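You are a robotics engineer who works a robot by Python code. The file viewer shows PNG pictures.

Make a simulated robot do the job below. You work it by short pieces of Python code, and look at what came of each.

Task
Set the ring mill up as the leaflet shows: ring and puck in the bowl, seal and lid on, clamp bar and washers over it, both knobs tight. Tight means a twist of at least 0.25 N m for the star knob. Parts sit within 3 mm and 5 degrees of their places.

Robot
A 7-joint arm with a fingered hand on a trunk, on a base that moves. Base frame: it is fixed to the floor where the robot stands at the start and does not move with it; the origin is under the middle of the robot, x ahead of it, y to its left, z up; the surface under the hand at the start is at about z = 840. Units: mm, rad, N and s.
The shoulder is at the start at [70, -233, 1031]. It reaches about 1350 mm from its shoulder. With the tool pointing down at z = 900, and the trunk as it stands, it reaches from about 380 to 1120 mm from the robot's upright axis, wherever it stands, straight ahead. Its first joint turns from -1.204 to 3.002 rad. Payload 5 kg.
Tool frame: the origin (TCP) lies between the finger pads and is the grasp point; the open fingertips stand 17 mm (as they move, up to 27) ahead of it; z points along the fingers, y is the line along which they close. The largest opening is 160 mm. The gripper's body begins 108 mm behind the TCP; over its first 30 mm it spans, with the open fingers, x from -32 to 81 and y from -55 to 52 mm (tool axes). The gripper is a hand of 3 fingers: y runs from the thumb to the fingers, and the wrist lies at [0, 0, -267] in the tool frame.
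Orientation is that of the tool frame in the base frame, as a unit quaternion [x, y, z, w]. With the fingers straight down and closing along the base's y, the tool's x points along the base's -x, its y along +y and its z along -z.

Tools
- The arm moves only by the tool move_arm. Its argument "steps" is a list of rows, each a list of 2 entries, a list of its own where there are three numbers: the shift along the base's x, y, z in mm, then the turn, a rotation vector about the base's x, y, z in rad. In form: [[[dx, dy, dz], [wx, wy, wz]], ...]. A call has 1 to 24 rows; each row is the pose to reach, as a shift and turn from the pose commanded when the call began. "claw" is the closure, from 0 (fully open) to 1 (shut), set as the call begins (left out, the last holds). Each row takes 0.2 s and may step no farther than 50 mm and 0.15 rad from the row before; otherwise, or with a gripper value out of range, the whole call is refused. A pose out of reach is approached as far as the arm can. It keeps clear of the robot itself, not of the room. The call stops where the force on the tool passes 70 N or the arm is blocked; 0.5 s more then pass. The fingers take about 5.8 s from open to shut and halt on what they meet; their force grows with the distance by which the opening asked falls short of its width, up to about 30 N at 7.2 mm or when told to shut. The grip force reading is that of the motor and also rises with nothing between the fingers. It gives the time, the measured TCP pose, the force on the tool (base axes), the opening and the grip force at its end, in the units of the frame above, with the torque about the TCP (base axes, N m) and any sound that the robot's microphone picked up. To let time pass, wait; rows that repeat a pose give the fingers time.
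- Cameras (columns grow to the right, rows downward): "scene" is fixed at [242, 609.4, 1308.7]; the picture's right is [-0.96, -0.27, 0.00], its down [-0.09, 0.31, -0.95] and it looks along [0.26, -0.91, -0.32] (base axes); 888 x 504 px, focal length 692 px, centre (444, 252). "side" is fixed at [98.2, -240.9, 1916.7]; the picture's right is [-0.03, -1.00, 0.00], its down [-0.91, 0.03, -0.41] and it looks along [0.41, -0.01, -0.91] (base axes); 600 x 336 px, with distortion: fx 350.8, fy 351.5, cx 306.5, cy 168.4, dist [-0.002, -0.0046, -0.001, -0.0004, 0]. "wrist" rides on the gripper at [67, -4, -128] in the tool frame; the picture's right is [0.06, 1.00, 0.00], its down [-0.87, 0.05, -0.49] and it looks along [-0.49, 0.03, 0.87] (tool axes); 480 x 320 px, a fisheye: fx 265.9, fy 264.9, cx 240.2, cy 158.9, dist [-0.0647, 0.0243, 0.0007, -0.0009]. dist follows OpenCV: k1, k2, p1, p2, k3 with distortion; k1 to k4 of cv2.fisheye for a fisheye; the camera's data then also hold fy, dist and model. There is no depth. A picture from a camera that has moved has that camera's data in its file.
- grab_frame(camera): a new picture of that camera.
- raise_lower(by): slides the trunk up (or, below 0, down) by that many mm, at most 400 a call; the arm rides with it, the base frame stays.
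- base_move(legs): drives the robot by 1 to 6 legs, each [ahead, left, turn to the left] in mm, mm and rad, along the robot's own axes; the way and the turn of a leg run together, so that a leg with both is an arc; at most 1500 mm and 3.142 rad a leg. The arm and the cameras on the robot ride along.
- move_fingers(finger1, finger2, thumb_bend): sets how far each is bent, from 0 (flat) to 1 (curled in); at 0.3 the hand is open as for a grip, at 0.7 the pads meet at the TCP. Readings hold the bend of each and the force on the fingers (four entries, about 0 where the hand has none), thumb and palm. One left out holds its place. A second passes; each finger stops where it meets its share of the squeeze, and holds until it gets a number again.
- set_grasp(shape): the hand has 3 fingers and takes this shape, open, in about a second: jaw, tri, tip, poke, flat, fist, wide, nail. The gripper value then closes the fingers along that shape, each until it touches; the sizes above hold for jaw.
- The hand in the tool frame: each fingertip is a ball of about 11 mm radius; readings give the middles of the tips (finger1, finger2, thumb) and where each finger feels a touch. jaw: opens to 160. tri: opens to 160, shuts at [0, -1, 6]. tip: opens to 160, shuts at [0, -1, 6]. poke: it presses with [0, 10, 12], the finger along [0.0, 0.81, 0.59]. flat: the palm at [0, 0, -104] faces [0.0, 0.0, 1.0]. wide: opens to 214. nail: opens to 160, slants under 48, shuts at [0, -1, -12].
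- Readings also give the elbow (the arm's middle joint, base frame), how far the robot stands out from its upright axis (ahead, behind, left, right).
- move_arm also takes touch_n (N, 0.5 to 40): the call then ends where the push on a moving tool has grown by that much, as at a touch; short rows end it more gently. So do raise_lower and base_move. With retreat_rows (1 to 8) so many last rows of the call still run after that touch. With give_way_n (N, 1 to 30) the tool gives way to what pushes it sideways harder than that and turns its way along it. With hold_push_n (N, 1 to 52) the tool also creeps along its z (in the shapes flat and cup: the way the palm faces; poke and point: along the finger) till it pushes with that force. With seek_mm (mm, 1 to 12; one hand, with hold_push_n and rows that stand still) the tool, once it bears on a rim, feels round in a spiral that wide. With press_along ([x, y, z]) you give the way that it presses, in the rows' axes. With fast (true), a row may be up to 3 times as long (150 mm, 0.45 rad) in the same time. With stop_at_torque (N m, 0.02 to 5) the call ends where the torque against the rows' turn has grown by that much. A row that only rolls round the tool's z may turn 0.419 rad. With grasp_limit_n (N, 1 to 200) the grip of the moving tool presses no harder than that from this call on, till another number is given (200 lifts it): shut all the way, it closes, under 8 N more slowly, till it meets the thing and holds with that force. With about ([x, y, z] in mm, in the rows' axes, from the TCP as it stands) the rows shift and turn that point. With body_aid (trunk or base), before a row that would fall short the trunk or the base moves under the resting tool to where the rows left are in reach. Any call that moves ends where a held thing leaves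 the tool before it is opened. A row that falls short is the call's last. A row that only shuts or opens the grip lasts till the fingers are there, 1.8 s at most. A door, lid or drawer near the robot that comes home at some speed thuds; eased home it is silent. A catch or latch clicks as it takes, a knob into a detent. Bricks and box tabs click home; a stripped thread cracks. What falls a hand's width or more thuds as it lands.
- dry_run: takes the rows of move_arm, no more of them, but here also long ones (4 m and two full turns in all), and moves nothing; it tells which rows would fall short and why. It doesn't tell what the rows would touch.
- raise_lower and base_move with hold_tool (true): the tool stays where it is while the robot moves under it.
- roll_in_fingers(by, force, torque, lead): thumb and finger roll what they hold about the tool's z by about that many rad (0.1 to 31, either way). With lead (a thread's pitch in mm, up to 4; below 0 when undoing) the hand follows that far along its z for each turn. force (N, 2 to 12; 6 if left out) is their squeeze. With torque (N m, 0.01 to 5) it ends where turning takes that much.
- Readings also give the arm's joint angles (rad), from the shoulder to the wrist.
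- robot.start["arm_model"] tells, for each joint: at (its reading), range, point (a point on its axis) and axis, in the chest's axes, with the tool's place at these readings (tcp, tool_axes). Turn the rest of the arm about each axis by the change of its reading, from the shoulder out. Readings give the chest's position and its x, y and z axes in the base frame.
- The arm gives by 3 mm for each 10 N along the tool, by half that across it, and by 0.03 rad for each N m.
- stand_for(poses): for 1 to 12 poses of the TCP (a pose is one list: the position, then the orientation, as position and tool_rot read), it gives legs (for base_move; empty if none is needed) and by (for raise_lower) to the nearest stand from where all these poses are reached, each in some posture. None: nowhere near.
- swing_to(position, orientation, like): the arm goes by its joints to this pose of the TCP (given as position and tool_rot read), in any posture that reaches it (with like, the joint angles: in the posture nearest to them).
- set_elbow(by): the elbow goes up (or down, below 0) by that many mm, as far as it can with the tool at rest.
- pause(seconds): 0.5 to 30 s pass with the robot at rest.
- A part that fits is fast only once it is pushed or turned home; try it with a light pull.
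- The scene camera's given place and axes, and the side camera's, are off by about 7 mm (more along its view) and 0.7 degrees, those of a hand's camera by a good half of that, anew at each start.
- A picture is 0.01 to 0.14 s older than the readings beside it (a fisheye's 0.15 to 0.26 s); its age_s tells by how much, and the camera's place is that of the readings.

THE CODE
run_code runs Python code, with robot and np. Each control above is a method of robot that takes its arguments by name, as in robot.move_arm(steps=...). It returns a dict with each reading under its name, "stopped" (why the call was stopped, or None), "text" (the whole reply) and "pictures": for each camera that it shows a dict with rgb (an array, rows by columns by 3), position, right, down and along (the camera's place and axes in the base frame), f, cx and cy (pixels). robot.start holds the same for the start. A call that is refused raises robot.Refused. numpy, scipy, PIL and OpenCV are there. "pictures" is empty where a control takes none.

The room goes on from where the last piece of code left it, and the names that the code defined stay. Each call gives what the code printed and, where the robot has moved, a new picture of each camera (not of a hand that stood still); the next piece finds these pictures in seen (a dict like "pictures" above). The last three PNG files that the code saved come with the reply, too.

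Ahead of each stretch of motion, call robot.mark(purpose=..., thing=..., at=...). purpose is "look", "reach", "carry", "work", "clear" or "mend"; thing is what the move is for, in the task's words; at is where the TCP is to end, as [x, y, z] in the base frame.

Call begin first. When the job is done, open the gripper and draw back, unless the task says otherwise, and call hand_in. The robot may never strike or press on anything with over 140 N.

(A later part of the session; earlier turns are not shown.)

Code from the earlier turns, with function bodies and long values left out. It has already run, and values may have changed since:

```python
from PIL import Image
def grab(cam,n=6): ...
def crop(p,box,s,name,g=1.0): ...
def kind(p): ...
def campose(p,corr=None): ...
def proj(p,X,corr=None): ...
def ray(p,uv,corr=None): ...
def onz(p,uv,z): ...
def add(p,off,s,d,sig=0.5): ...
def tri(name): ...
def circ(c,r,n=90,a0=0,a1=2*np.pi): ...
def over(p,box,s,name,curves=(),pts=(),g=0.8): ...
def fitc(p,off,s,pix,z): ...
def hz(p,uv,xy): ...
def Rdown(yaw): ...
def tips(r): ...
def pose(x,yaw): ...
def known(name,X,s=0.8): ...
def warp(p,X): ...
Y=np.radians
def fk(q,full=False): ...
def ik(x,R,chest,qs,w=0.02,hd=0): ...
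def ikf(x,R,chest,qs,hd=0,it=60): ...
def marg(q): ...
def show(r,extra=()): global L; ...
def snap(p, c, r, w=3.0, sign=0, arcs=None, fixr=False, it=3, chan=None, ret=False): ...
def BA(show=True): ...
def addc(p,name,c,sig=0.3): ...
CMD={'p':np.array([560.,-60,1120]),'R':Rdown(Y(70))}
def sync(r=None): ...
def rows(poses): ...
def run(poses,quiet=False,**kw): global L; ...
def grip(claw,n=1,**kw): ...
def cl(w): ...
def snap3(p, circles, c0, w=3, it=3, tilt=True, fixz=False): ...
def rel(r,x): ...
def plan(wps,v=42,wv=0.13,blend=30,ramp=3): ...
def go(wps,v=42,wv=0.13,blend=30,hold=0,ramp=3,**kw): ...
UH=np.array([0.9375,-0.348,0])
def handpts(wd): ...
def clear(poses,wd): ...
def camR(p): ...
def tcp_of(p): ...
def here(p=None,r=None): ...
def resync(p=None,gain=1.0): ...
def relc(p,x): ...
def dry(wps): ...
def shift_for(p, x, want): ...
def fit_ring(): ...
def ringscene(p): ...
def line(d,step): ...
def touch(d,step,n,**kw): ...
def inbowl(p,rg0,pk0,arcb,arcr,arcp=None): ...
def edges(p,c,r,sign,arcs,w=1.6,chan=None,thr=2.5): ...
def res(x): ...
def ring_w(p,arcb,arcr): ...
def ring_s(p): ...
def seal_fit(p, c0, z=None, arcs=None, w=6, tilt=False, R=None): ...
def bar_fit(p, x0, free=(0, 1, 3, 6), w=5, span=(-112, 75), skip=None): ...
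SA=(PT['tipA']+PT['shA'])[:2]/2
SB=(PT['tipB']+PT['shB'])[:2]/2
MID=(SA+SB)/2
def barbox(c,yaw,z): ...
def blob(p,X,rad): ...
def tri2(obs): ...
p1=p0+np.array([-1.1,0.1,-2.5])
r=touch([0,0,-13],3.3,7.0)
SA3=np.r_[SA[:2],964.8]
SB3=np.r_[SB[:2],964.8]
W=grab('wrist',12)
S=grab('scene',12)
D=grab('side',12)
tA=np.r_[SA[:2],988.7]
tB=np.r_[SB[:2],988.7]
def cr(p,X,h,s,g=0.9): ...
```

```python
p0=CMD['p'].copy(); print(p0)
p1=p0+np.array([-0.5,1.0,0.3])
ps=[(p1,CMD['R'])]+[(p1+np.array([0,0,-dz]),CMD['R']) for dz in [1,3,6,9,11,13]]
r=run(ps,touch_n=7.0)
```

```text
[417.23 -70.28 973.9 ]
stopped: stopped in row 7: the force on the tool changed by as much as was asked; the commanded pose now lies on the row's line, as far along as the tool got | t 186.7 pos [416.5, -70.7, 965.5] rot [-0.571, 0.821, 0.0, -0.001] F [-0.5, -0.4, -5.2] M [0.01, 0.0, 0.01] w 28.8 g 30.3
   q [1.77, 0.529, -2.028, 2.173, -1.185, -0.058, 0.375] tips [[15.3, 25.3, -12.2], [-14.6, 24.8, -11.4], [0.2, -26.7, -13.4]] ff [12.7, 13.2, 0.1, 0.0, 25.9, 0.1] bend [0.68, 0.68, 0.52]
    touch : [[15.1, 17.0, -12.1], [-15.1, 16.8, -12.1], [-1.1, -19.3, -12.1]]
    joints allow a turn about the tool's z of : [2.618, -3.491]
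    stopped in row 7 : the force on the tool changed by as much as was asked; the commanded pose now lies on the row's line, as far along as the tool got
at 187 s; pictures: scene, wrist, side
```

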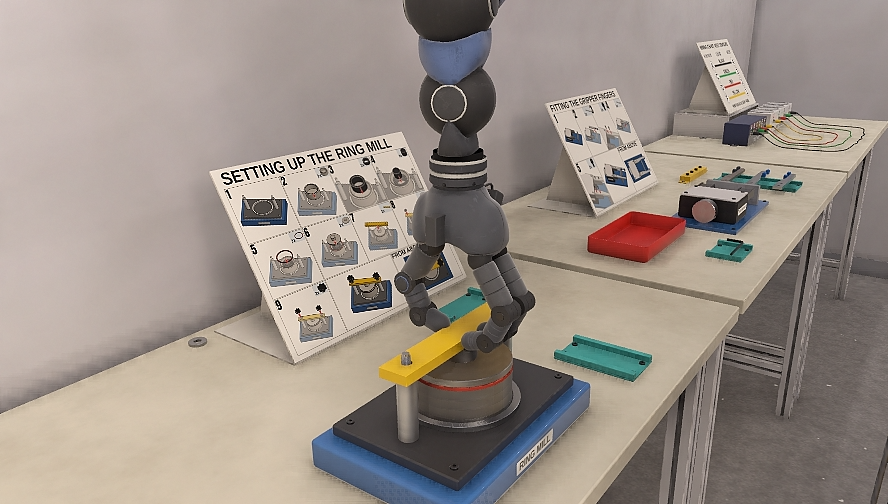

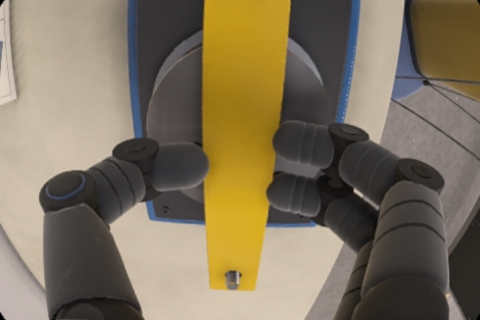

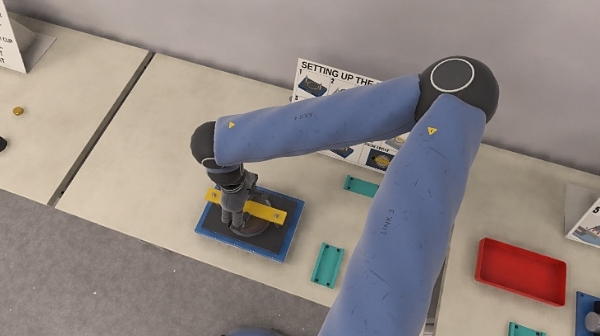

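```python
p0=CMD['p'].copy(); R70=Rdown(Y(69.7))
wps=[(p0+[0,0,50],R70,1.6),(np.array([440,-270,1012.]),R70),(np.array([470.5,-535.5,915.]),R70),(np.array([470.5,-535.5,868.]),R70,1.4)]
if dry(wps):
    print(clear(plan(wps),44))
    robot.mark(purpose='clear',thing='clamp bar',at=[float(x) for x in p0+[0,0,50]])
    grip(cl(44),1)
    robot.mark(purpose='reach',thing='washer',at=[470.5,-535.5,839])
    r=go(wps,hold=1,blend=25)
```

```text
dry: every row is in reach
{'leaf': 31, 'wall': 240, 'post': 5}
stopped: None | t 187.8 pos [417.3, -69.9, 964.7] rot [-0.571, 0.821, 0.001, 0.0] F [-0.5, 0.3, 0.2] M [-0.04, 0.02, -0.01] w 46.2 g 0.0
   q [1.766, 0.529, -2.028, 2.169, -1.183, -0.058, 0.374] tips [[14.5, 31.8, -10.7], [-15.5, 31.6, -10.1], [0.7, -33.7, -13.3]] ff [0.0, 0.1, 0.0, 0.0, 0.1, 0.0] bend [0.63, 0.63, 0.47]
    mean force : [-0.41, -0.74, -0.48]
    joints allow a turn about the tool's z of : [2.618, -3.491]
stopped: None | t 191.9 pos [471.9, -534.5, 867.5] rot [-0.571, 0.821, 0.0, -0.001] F [0.2, 1.0, -0.1] M [0.0, -0.03, 0.02] w 46.2 g 0.2
   q [1.679, 1.203, -2.114, 1.796, -1.134, -0.063, -0.648] tips [[14.5, 31.8, -10.7], [-15.5, 31.6, -10.1], [0.7, -33.7, -13.3]] ff [0.0, 0.1, 0.0, 0.0, 0.1, 0.1] bend [0.63, 0.63, 0.47]
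    joints allow a turn about the tool's z of : [3.665, -2.269]
at 192 s; pictures: scene, wrist, side
```

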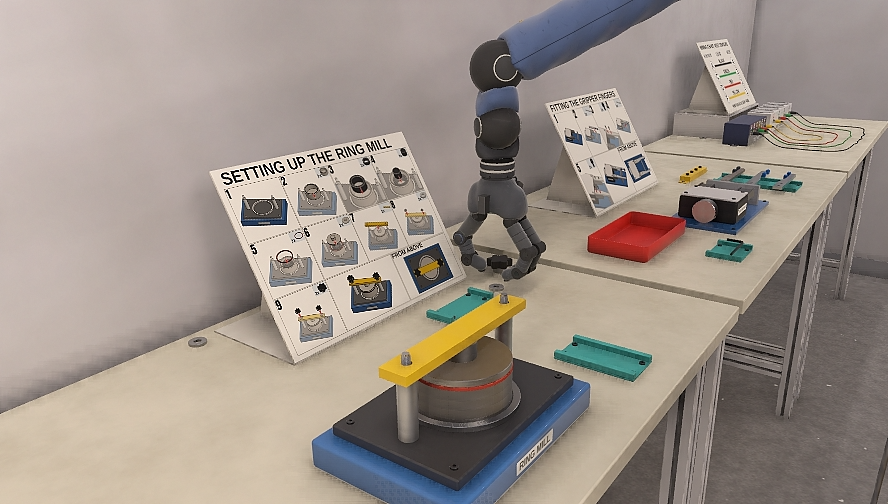

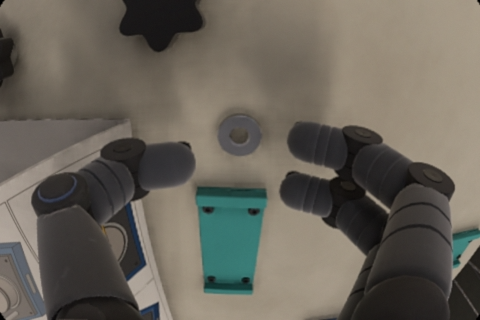

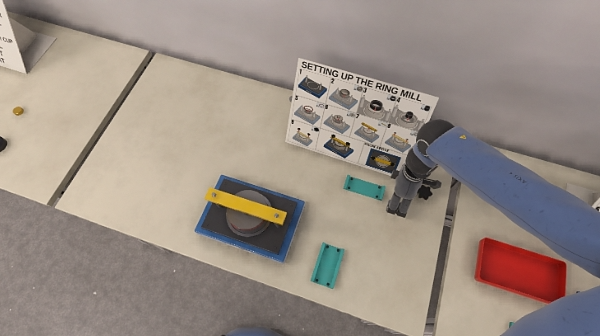

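```python
W=grab('wrist',8);S=grab('scene',8);D=grab('side',8)
W_w1=W; S_bar=S; D_bar=D
for z in (844,845):
    c,rr,res,n=snap(W,onz(W,(239.5,134),z),13.75,4,sign=1); c2,r2,res2,n2=snap(W,c,5.9,2,sign=-1)
    print(z,c,rr,res,n,'|',c2,r2,res2,n2,'rel',relc(W,c))
over(W,(160,0,320,220),5,'w.png',[circ(c,rr,60),circ(c2,r2,40)])
crop(W,(0,0,480,320),2.5,'w2.png',0.7)
crop(S,(360,280,540,450),6,'s.png',0.8)
print(tcp_of(W)[0],CMD['p'])
```

```text
844 [ 470.7  -535.65  844.  ] 14.54 0.22 103 | [ 470.79 -534.02  844.  ] 5.76 0.18 63 rel [ 0.22  0.79 23.06]
845 [ 470.59 -536.08  845.  ] 14.44 0.21 103 | [ 470.66 -534.47  845.  ] 5.73 0.19 63 rel [ 0.67  0.75 22.06]
[ 471.56 -535.68  867.06] [ 470.5 -535.5  868. ]
at 192 s; pictures: w.png, w2.png, s.png
```

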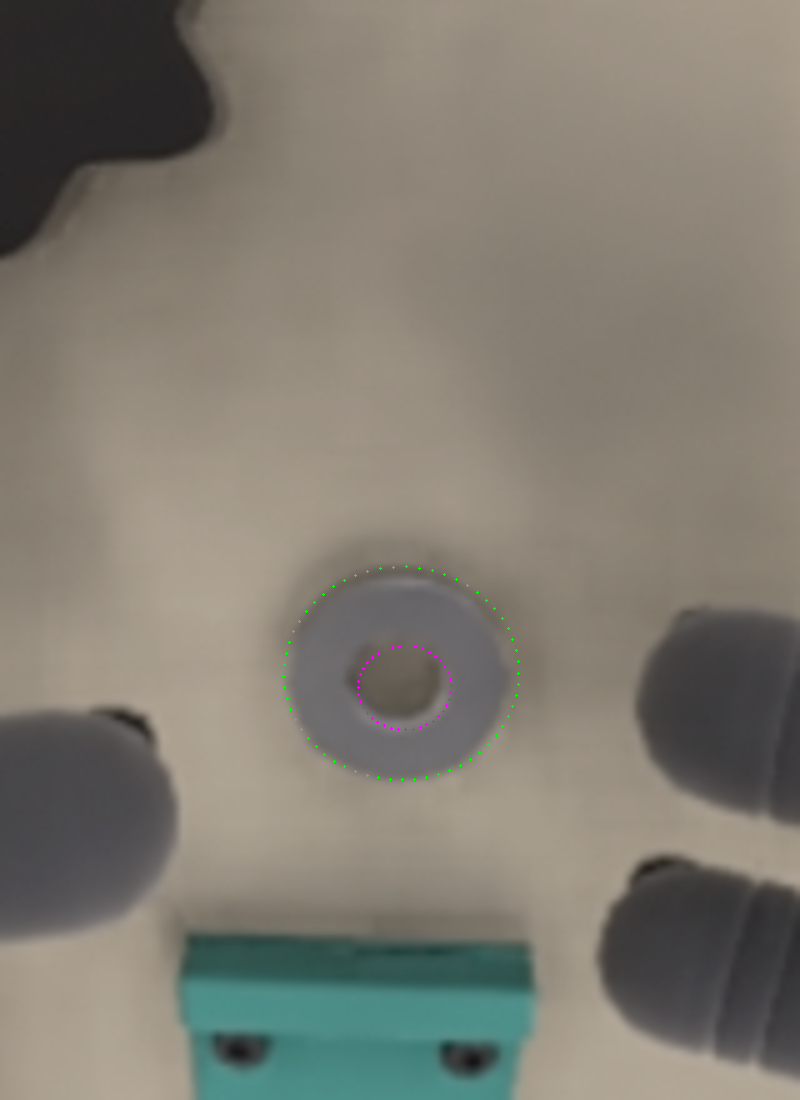

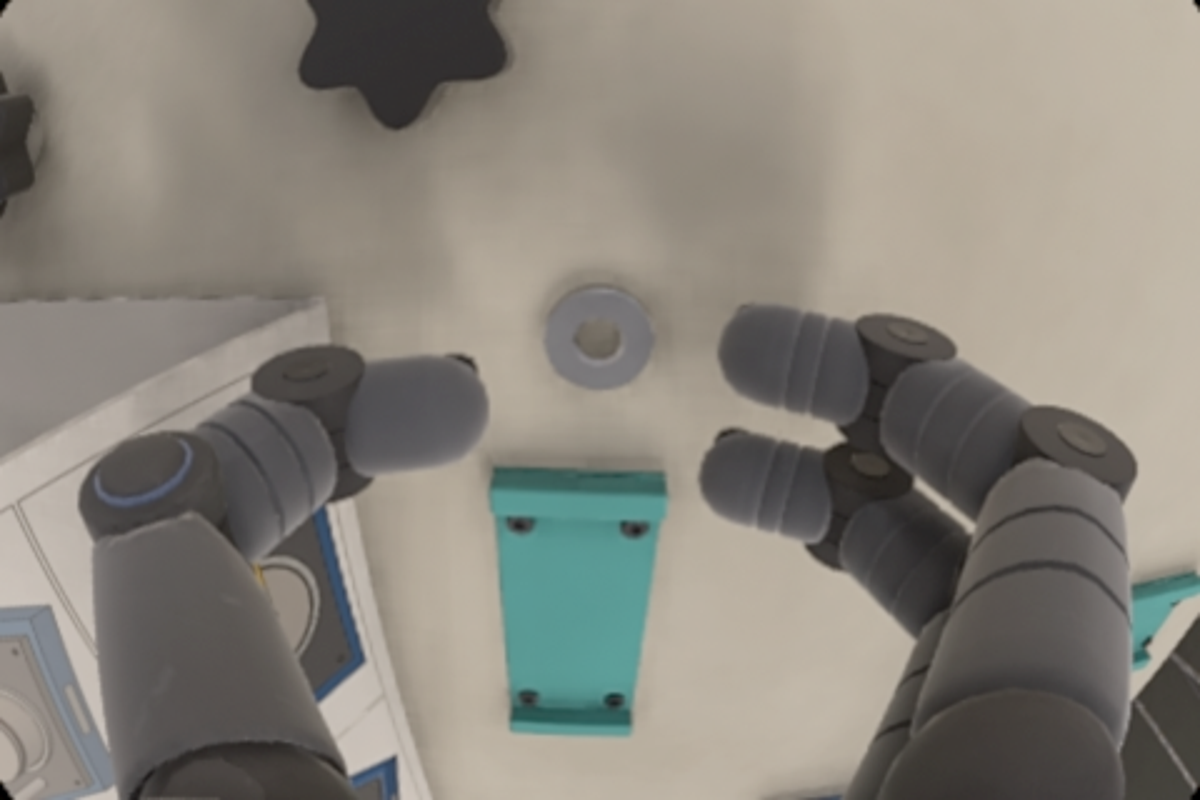

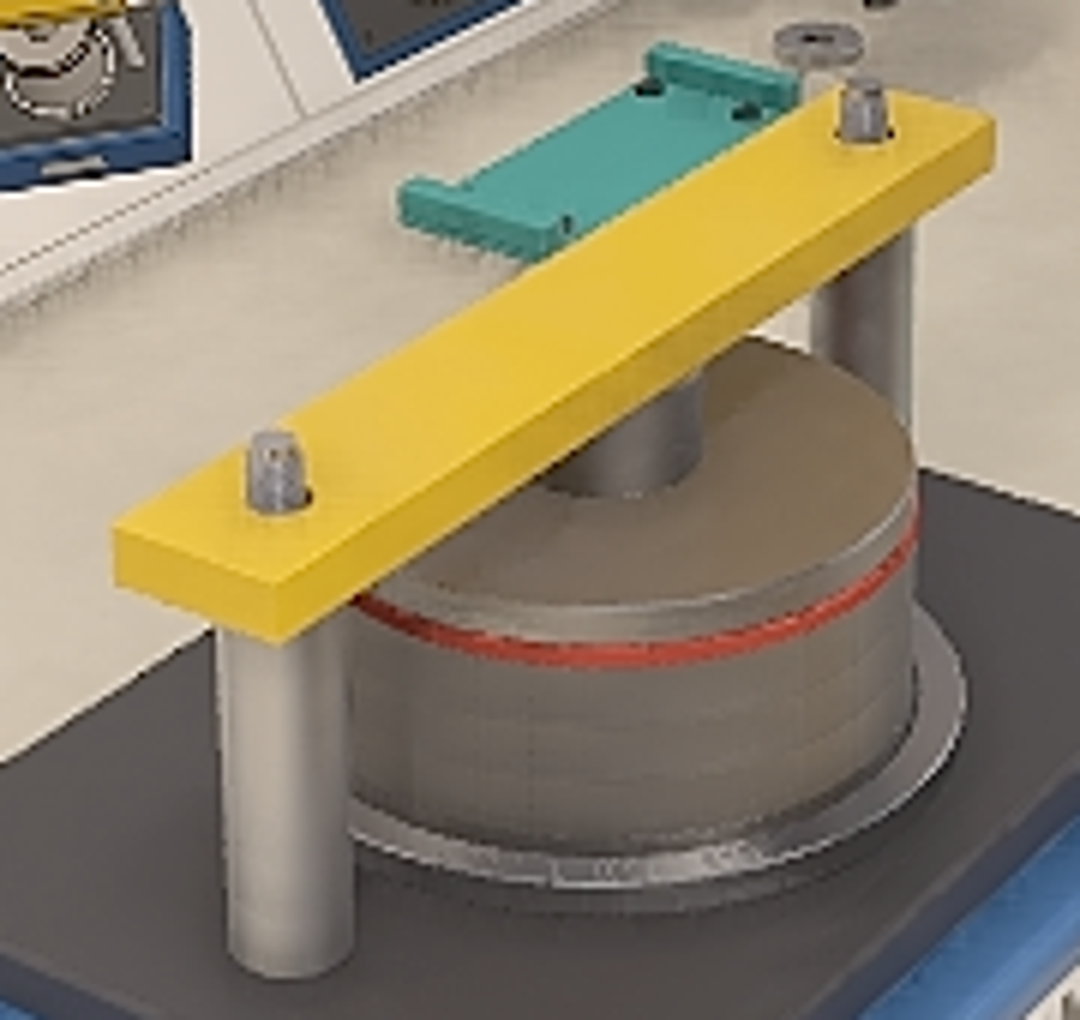

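```python
xy=CMD['p'][:2].copy()+np.array([-0.2,0.3])
go([(np.r_[xy,845.0],None)],v=12,ramp=1,claw=cl(38),quiet=True)
touch([0,0,-9],1.5,3.0)
r=grip(1.0,3,grasp_limit_n=5,hold_push_n=3)
CMD['p'][:2]=xy
Wg=r['pictures']['wrist']; crop(Wg,(140,90,340,240),5,'g.png',0.8)
```

```text
stopped: stopped in row 5: the force on the tool changed by as much as was asked; the commanded pose now lies on the row's line, as far along as the tool got | t 194.4 pos [472.0, -533.6, 839.9] rot [-0.571, 0.821, 0.001, -0.001] F [0.5, 0.6, 0.4] M [0.02, 0.01, 0.0] w 38.1 g 0.0
   q [1.63, 1.187, -2.114, 1.77, -1.089, -0.075, -0.658] tips [[14.4, 29.1, -10.9], [-14.4, 30.0, -12.2], [0.4, -31.3, -12.7]] ff [0.3, 0.0, 0.1, 0.1, 0.1, 0.0] bend [0.65, 0.65, 0.51]
    touch : [[13.9, 22.9, -0.6], None, None]
    joints allow a turn about the tool's z of : [3.665, -2.269]
    stopped in row 5 : the force on the tool changed by as much as was asked; the commanded pose now lies on the row's line, as far along as the tool got
stopped: None | t 196.7 pos [472.5, -533.9, 839.8] rot [-0.571, 0.821, 0.001, 0.0] F [0.4, 1.0, 2.6] M [-0.06, -0.05, 0.02] w 14.2 g 4.7
   q [1.63, 1.187, -2.114, 1.768, -1.087, -0.077, -0.66] tips [[15.4, 17.5, -10.0], [-14.8, 15.5, -11.6], [-0.7, -22.4, -12.8]] ff [5.4, 2.0, 0.1, 0.0, 6.4, 0.0] bend [0.72, 0.73, 0.55]
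    mean force : [0.44, 0.35, 2.51]
    touch : [[11.4, 10.8, -4.4], [-9.7, 7.5, -2.6], [0.5, -13.5, -4.5]]
    joints allow a turn about the tool's z of : [3.665, -2.269]
Traceback (most recent call last):
  File "code82", line 6, in <module>
    Wg=r['pictures']['wrist']; crop(Wg,(140,90,340,240),5,'g.png',0.8)
       ~~~~~~~~~~~~~^^^^^^^^^
KeyError: 'wrist'
at 197 s; pictures: scene, wrist, side
```

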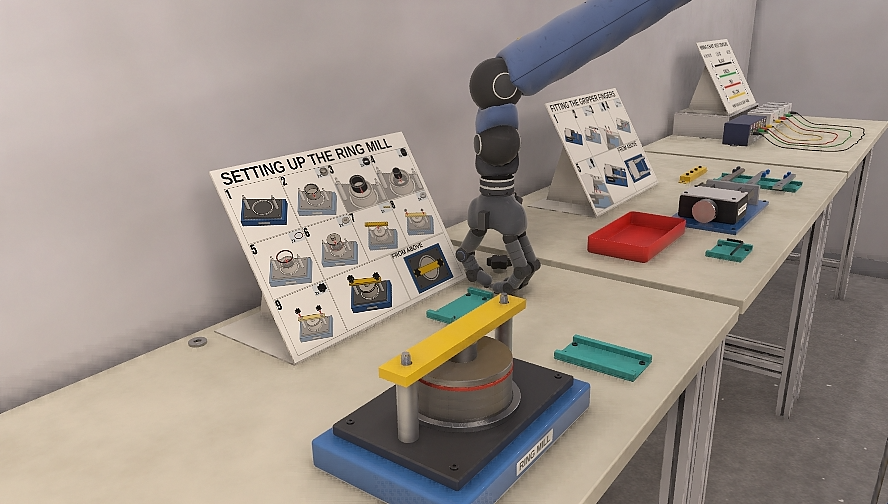

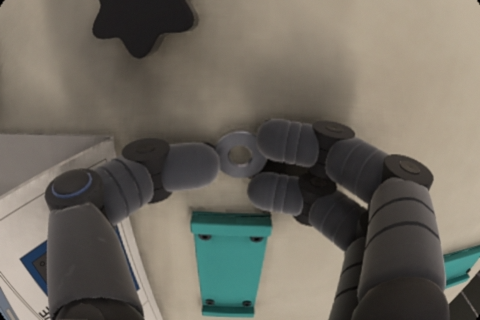

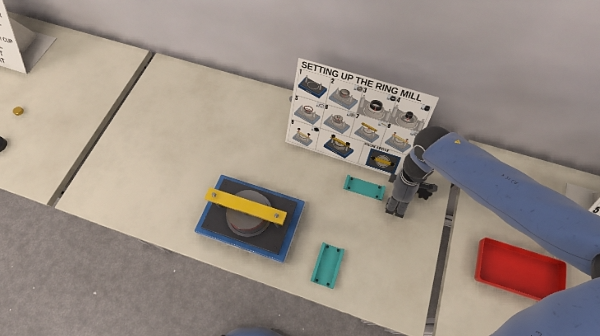

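```python
Wg=grab('wrist',8); crop(Wg,(170,100,320,220),7,'g.png',0.7)
print(CMD['p'],L['position'],tcp_of(Wg)[0])
```

```text
[ 470.3 -535.2  839.8] [472.5, -533.9, 839.8] [ 470.74 -535.2   839.84]
at 197 s; pictures: g.png
```

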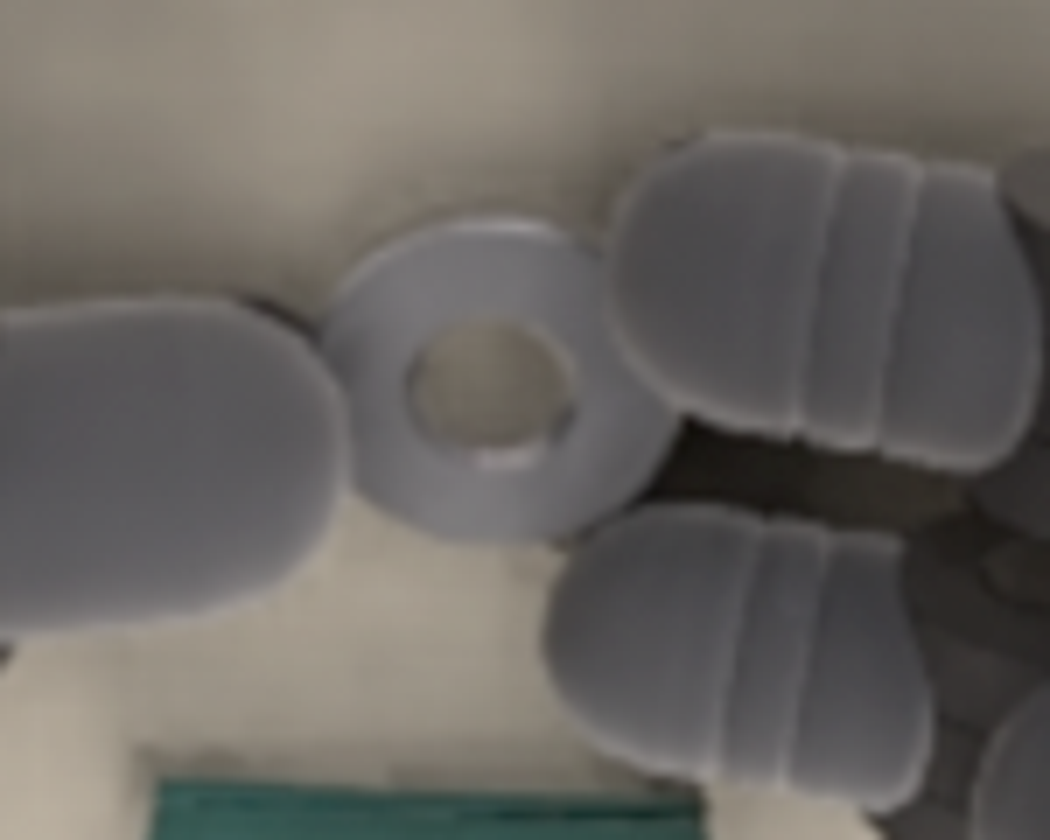

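```python
robot.mark(purpose='carry',thing='washer',at=[384.3,-160.3,978])
r=run(line([0,0,24],8))
if r['stopped'] is None and r['width']>10 and r['finger forces'][4]>2:
    wps=[(np.array([455,-480,960.]),R70),(np.array([405,-270,1045.]),R70),(np.array([384.3,-160.3,1036.]),R70)]
    r=go(wps,v=36,hold=1)
```

```text
stopped: None | t 197.6 pos [473.2, -534.7, 861.9] rot [-0.571, 0.821, 0.001, 0.0] F [0.1, -0.1, -0.5] M [0.02, -0.04, -0.01] w 13.3 g 5.2
   q [1.656, 1.203, -2.096, 1.789, -1.131, -0.068, -0.653] tips [[15.4, 17.5, -10.0], [-14.8, 15.5, -11.6], [-0.7, -22.4, -12.8]] ff [4.3, 1.8, 0.0, 0.0, 4.7, 0.0] bend [0.72, 0.73, 0.56]
    touch : [[10.6, 10.1, -5.2], [-9.2, 7.2, -1.8], [0.8, -13.8, -2.5]]
    joints allow a turn about the tool's z of : [3.665, -2.269]
stopped: None | t 201.0 pos [386.0, -160.4, 1033.7] rot [-0.571, 0.821, 0.0, -0.001] F [-0.3, -0.1, -0.2] M [0.01, 0.06, -0.03] w 13.0 g 5.1
   q [1.901, 0.731, -2.026, 2.318, -1.241, 0.023, 0.318] tips [[14.9, 16.9, -9.6], [-14.8, 15.5, -11.6], [-0.7, -22.4, -12.8]] ff [4.9, 2.6, 0.1, 0.1, 4.6, 0.0] bend [0.72, 0.73, 0.56]
    touch : [[11.7, 10.0, -4.3], [-9.7, 7.1, -1.7], [0.9, -14.2, -1.9]]
    joints allow a turn about the tool's z of : [2.618, -3.316]
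at 201 s; pictures: scene, wrist, side
```

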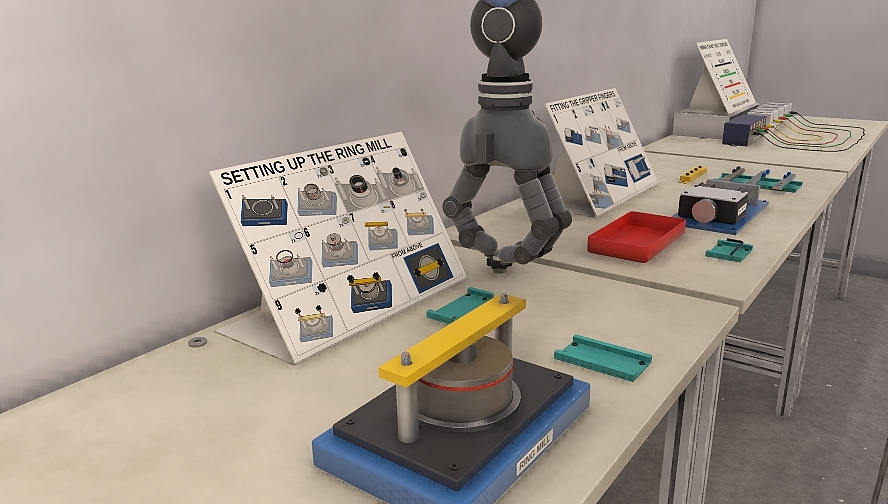

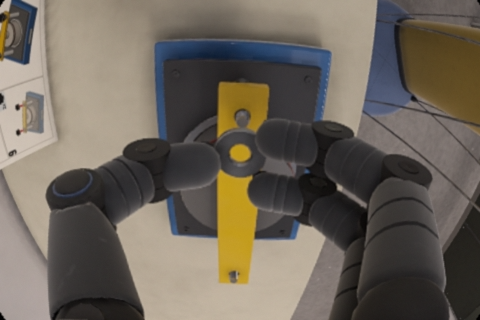

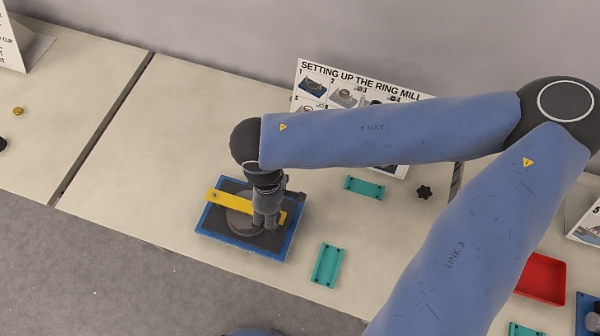

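```python
W=grab('wrist',10);S=grab('scene',10);D=grab('side',8); D_k=D
t,Rt=tcp_of(W); print(t,CMD['p'])
zt=t[2]+4.0
cw,rw,res,n=snap(W,onz(W,(240.5,153),zt-2),5.5,3,sign=-1,chan=(1,0,-1)); print('hole',cw,rw,res,n,relc(W,cw))
tipB=np.r_[SB[:2],988.7]
over(W,(200,90,290,190),10,'w.png',[circ(cw,rw,40),circ(cw+[0,0,2],13.75,80),circ(cw-[0,0,2],13.75,80),circ(tipB,3.6,30),circ(np.r_[SB[:2],977.5],5.75,40)])
crop(W,(200,90,290,190),10,'w2.png',0.8)
over(S,(470,225,550,325),10,'s.png',[circ(cw,rw,40),circ(cw+[0,0,2],13.75,80),circ(cw-[0,0,2],13.75,80),circ(tipB,3.6,30),circ(np.r_[SB[:2],977.5],5.75,40)])
```

```text
[ 386.16 -161.24 1035.59] [ 384.3 -160.3 1036. ]
hole [ 385.27 -162.06 1037.59] 5.28 0.21 120 [ 1.07  0.55 -2.  ]
at 201 s; pictures: w.png, w2.png, s.png
```

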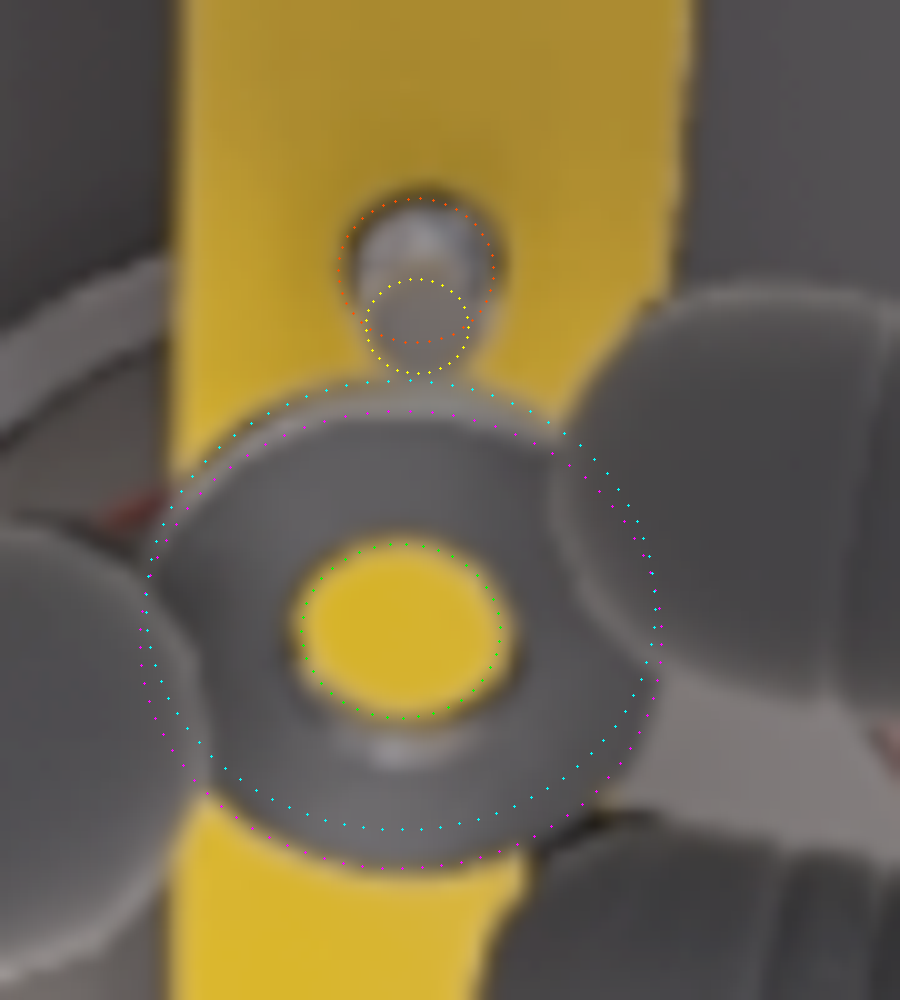

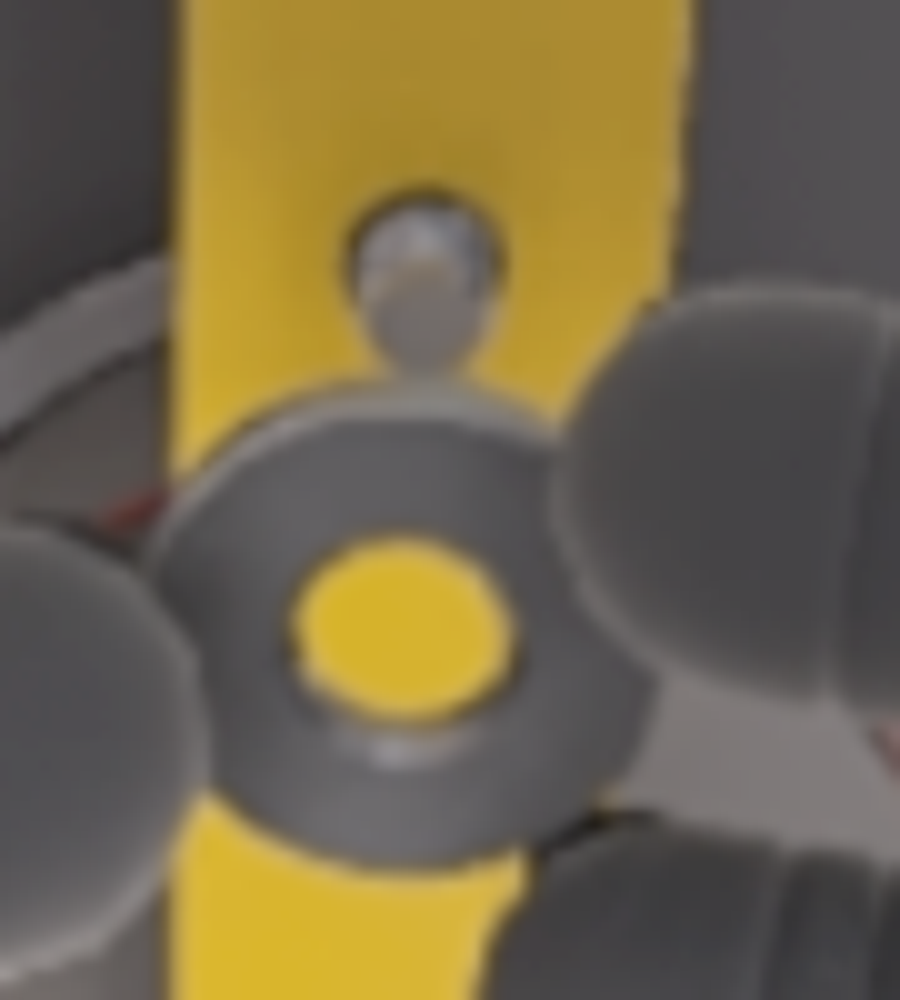

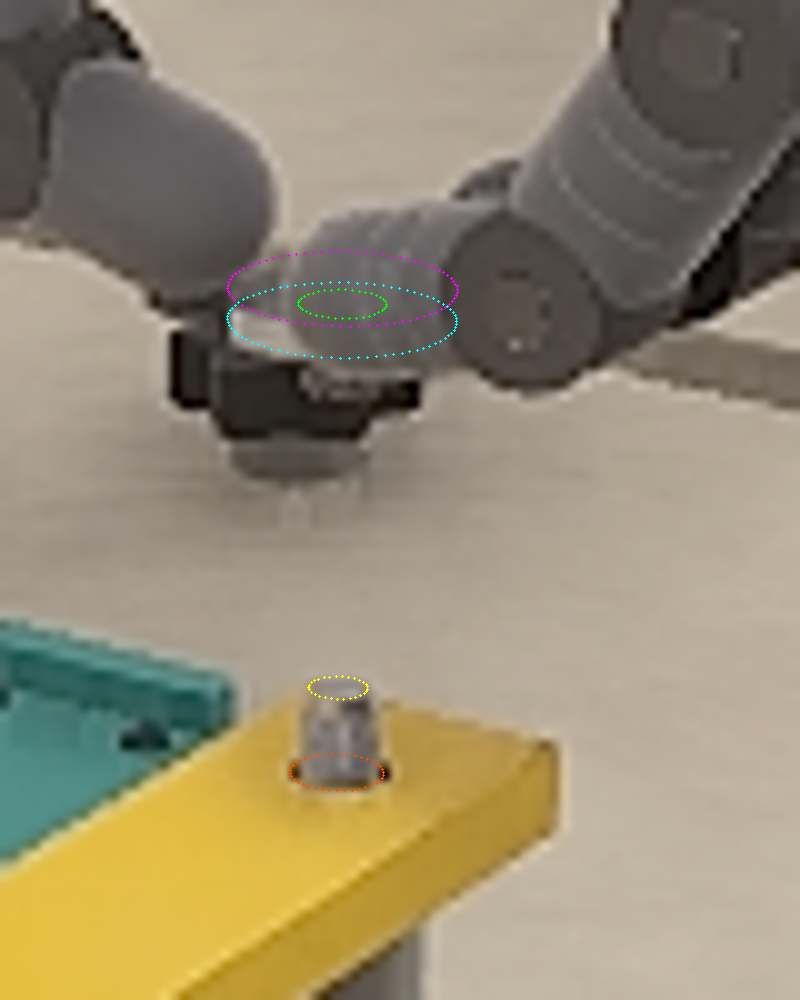

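```python
sB=onz(W,(242.4,122.2),988.7); print(sB); d=sB[:2]-cw[:2]; print(d)
xy=CMD['p'][:2]+d
go([(np.r_[xy,1015.],None),(np.r_[xy,993.],None)],v=16,ramp=1,blend=8,quiet=True)
r=touch([0,0,-17],3,2.5)
W=grab('wrist',4); crop(W,(180,100,300,210),8,'w.png',0.8)
S=grab('scene',6); crop(S,(460,250,550,330),10,'s.png',0.8)
```

```text
[ 384.03 -160.18  988.7 ]
[-1.24  1.87]
stopped: stopped in row 5: the force on the tool changed by as much as was asked; the commanded pose now lies on the row's line, as far along as the tool got | t 203.8 pos [384.3, -157.8, 982.8] rot [-0.571, 0.821, 0.001, 0.0] F [0.4, -0.1, 0.3] M [0.01, 0.01, -0.01] w 12.9 g 5.3
   q [1.819, 0.714, -2.065, 2.29, -1.204, -0.073, 0.298] tips [[15.0, 17.6, -11.2], [-14.7, 13.3, -11.6], [-0.7, -22.4, -12.8]] ff [5.2, 2.0, 0.0, 0.1, 5.5, 0.0] bend [0.72, 0.73, 0.56]
    touch : [[11.2, 10.4, -4.0], [-8.4, 7.0, -2.1], [0.4, -13.9, -2.0]]
    joints allow a turn about the tool's z of : [2.618, -3.316]
    stopped in row 5 : the force on the tool changed by as much as was asked; the commanded pose now lies on the row's line, as far along as the tool got
at 204 s; pictures: scene, wrist, side, w.png, s.png
```

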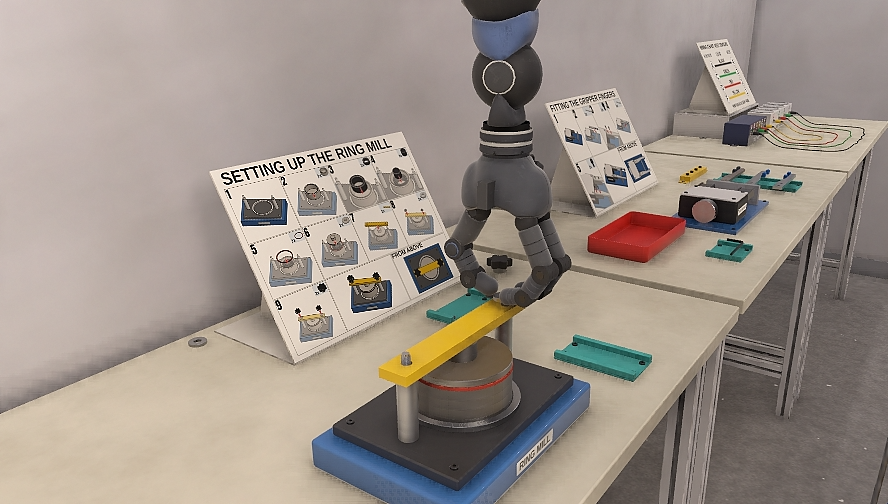

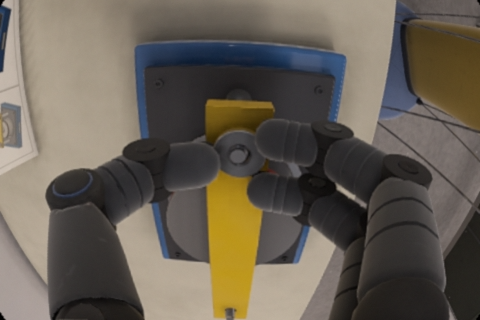

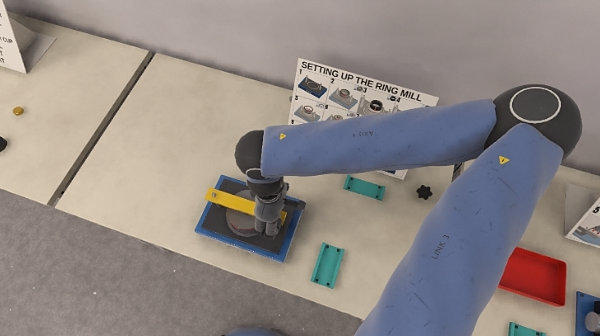

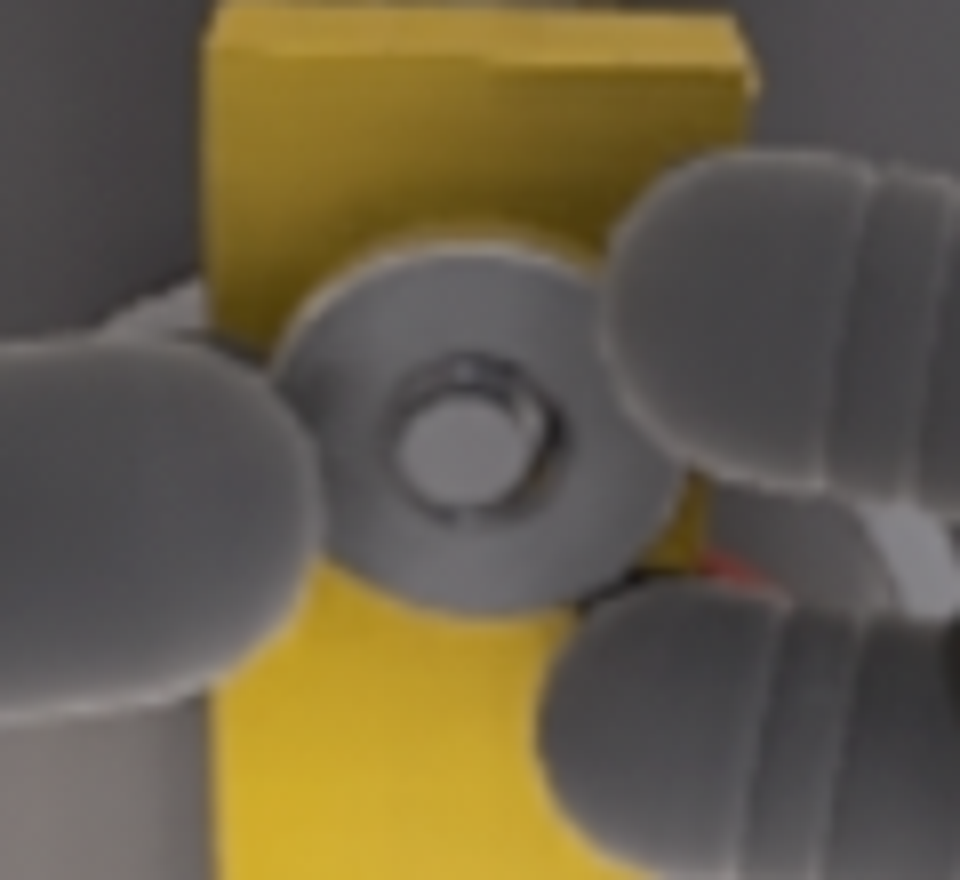

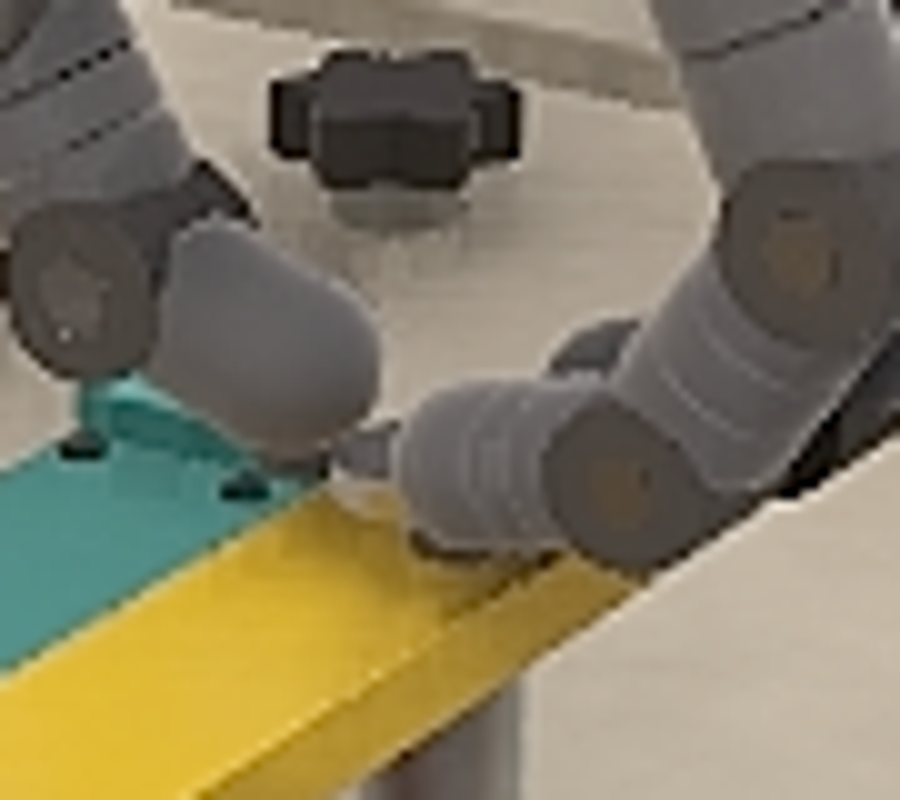

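```python
p1=CMD['p']+np.r_[0.7*UH[:2],0]; print(CMD['p'])
ps=[(p1+np.array([0,0,-dz]),CMD['R']) for dz in [0,1.5,3.5,5.5,7.5]]
r=run(ps,touch_n=3.0); CMD['p'][:2]=p1[:2]
W=grab('wrist',4); crop(W,(180,100,300,210),8,'w.png',0.8)
S=grab('scene',6); crop(S,(460,250,550,330),10,'s.png',0.8)
```

```text
[ 383.06 -158.43  982.8 ]
stopped: stopped in row 5: the force on the tool changed by as much as was asked; the commanded pose now lies on the row's line, as far along as the tool got | t 205.4 pos [385.1, -157.9, 978.1] rot [-0.571, 0.821, 0.001, 0.0] F [-0.3, 0.0, -0.9] M [0.02, 0.03, 0.02] w 13.0 g 4.8
   q [1.81, 0.714, -2.065, 2.285, -1.203, -0.079, 0.295] tips [[15.0, 17.6, -11.2], [-14.8, 15.0, -11.9], [-0.7, -22.4, -12.8]] ff [6.1, 2.1, 0.1, 0.0, 5.3, 0.0] bend [0.72, 0.73, 0.56]
    touch : [[10.5, 10.3, -3.6], [-9.1, 6.5, -1.7], [1.4, -14.8, -2.8]]
    joints allow a turn about the tool's z of : [2.618, -3.316]
    stopped in row 5 : the force on the tool changed by as much as was asked; the commanded pose now lies on the row's line, as far along as the tool got
at 205 s; pictures: scene, wrist, side, w.png, s.png
```

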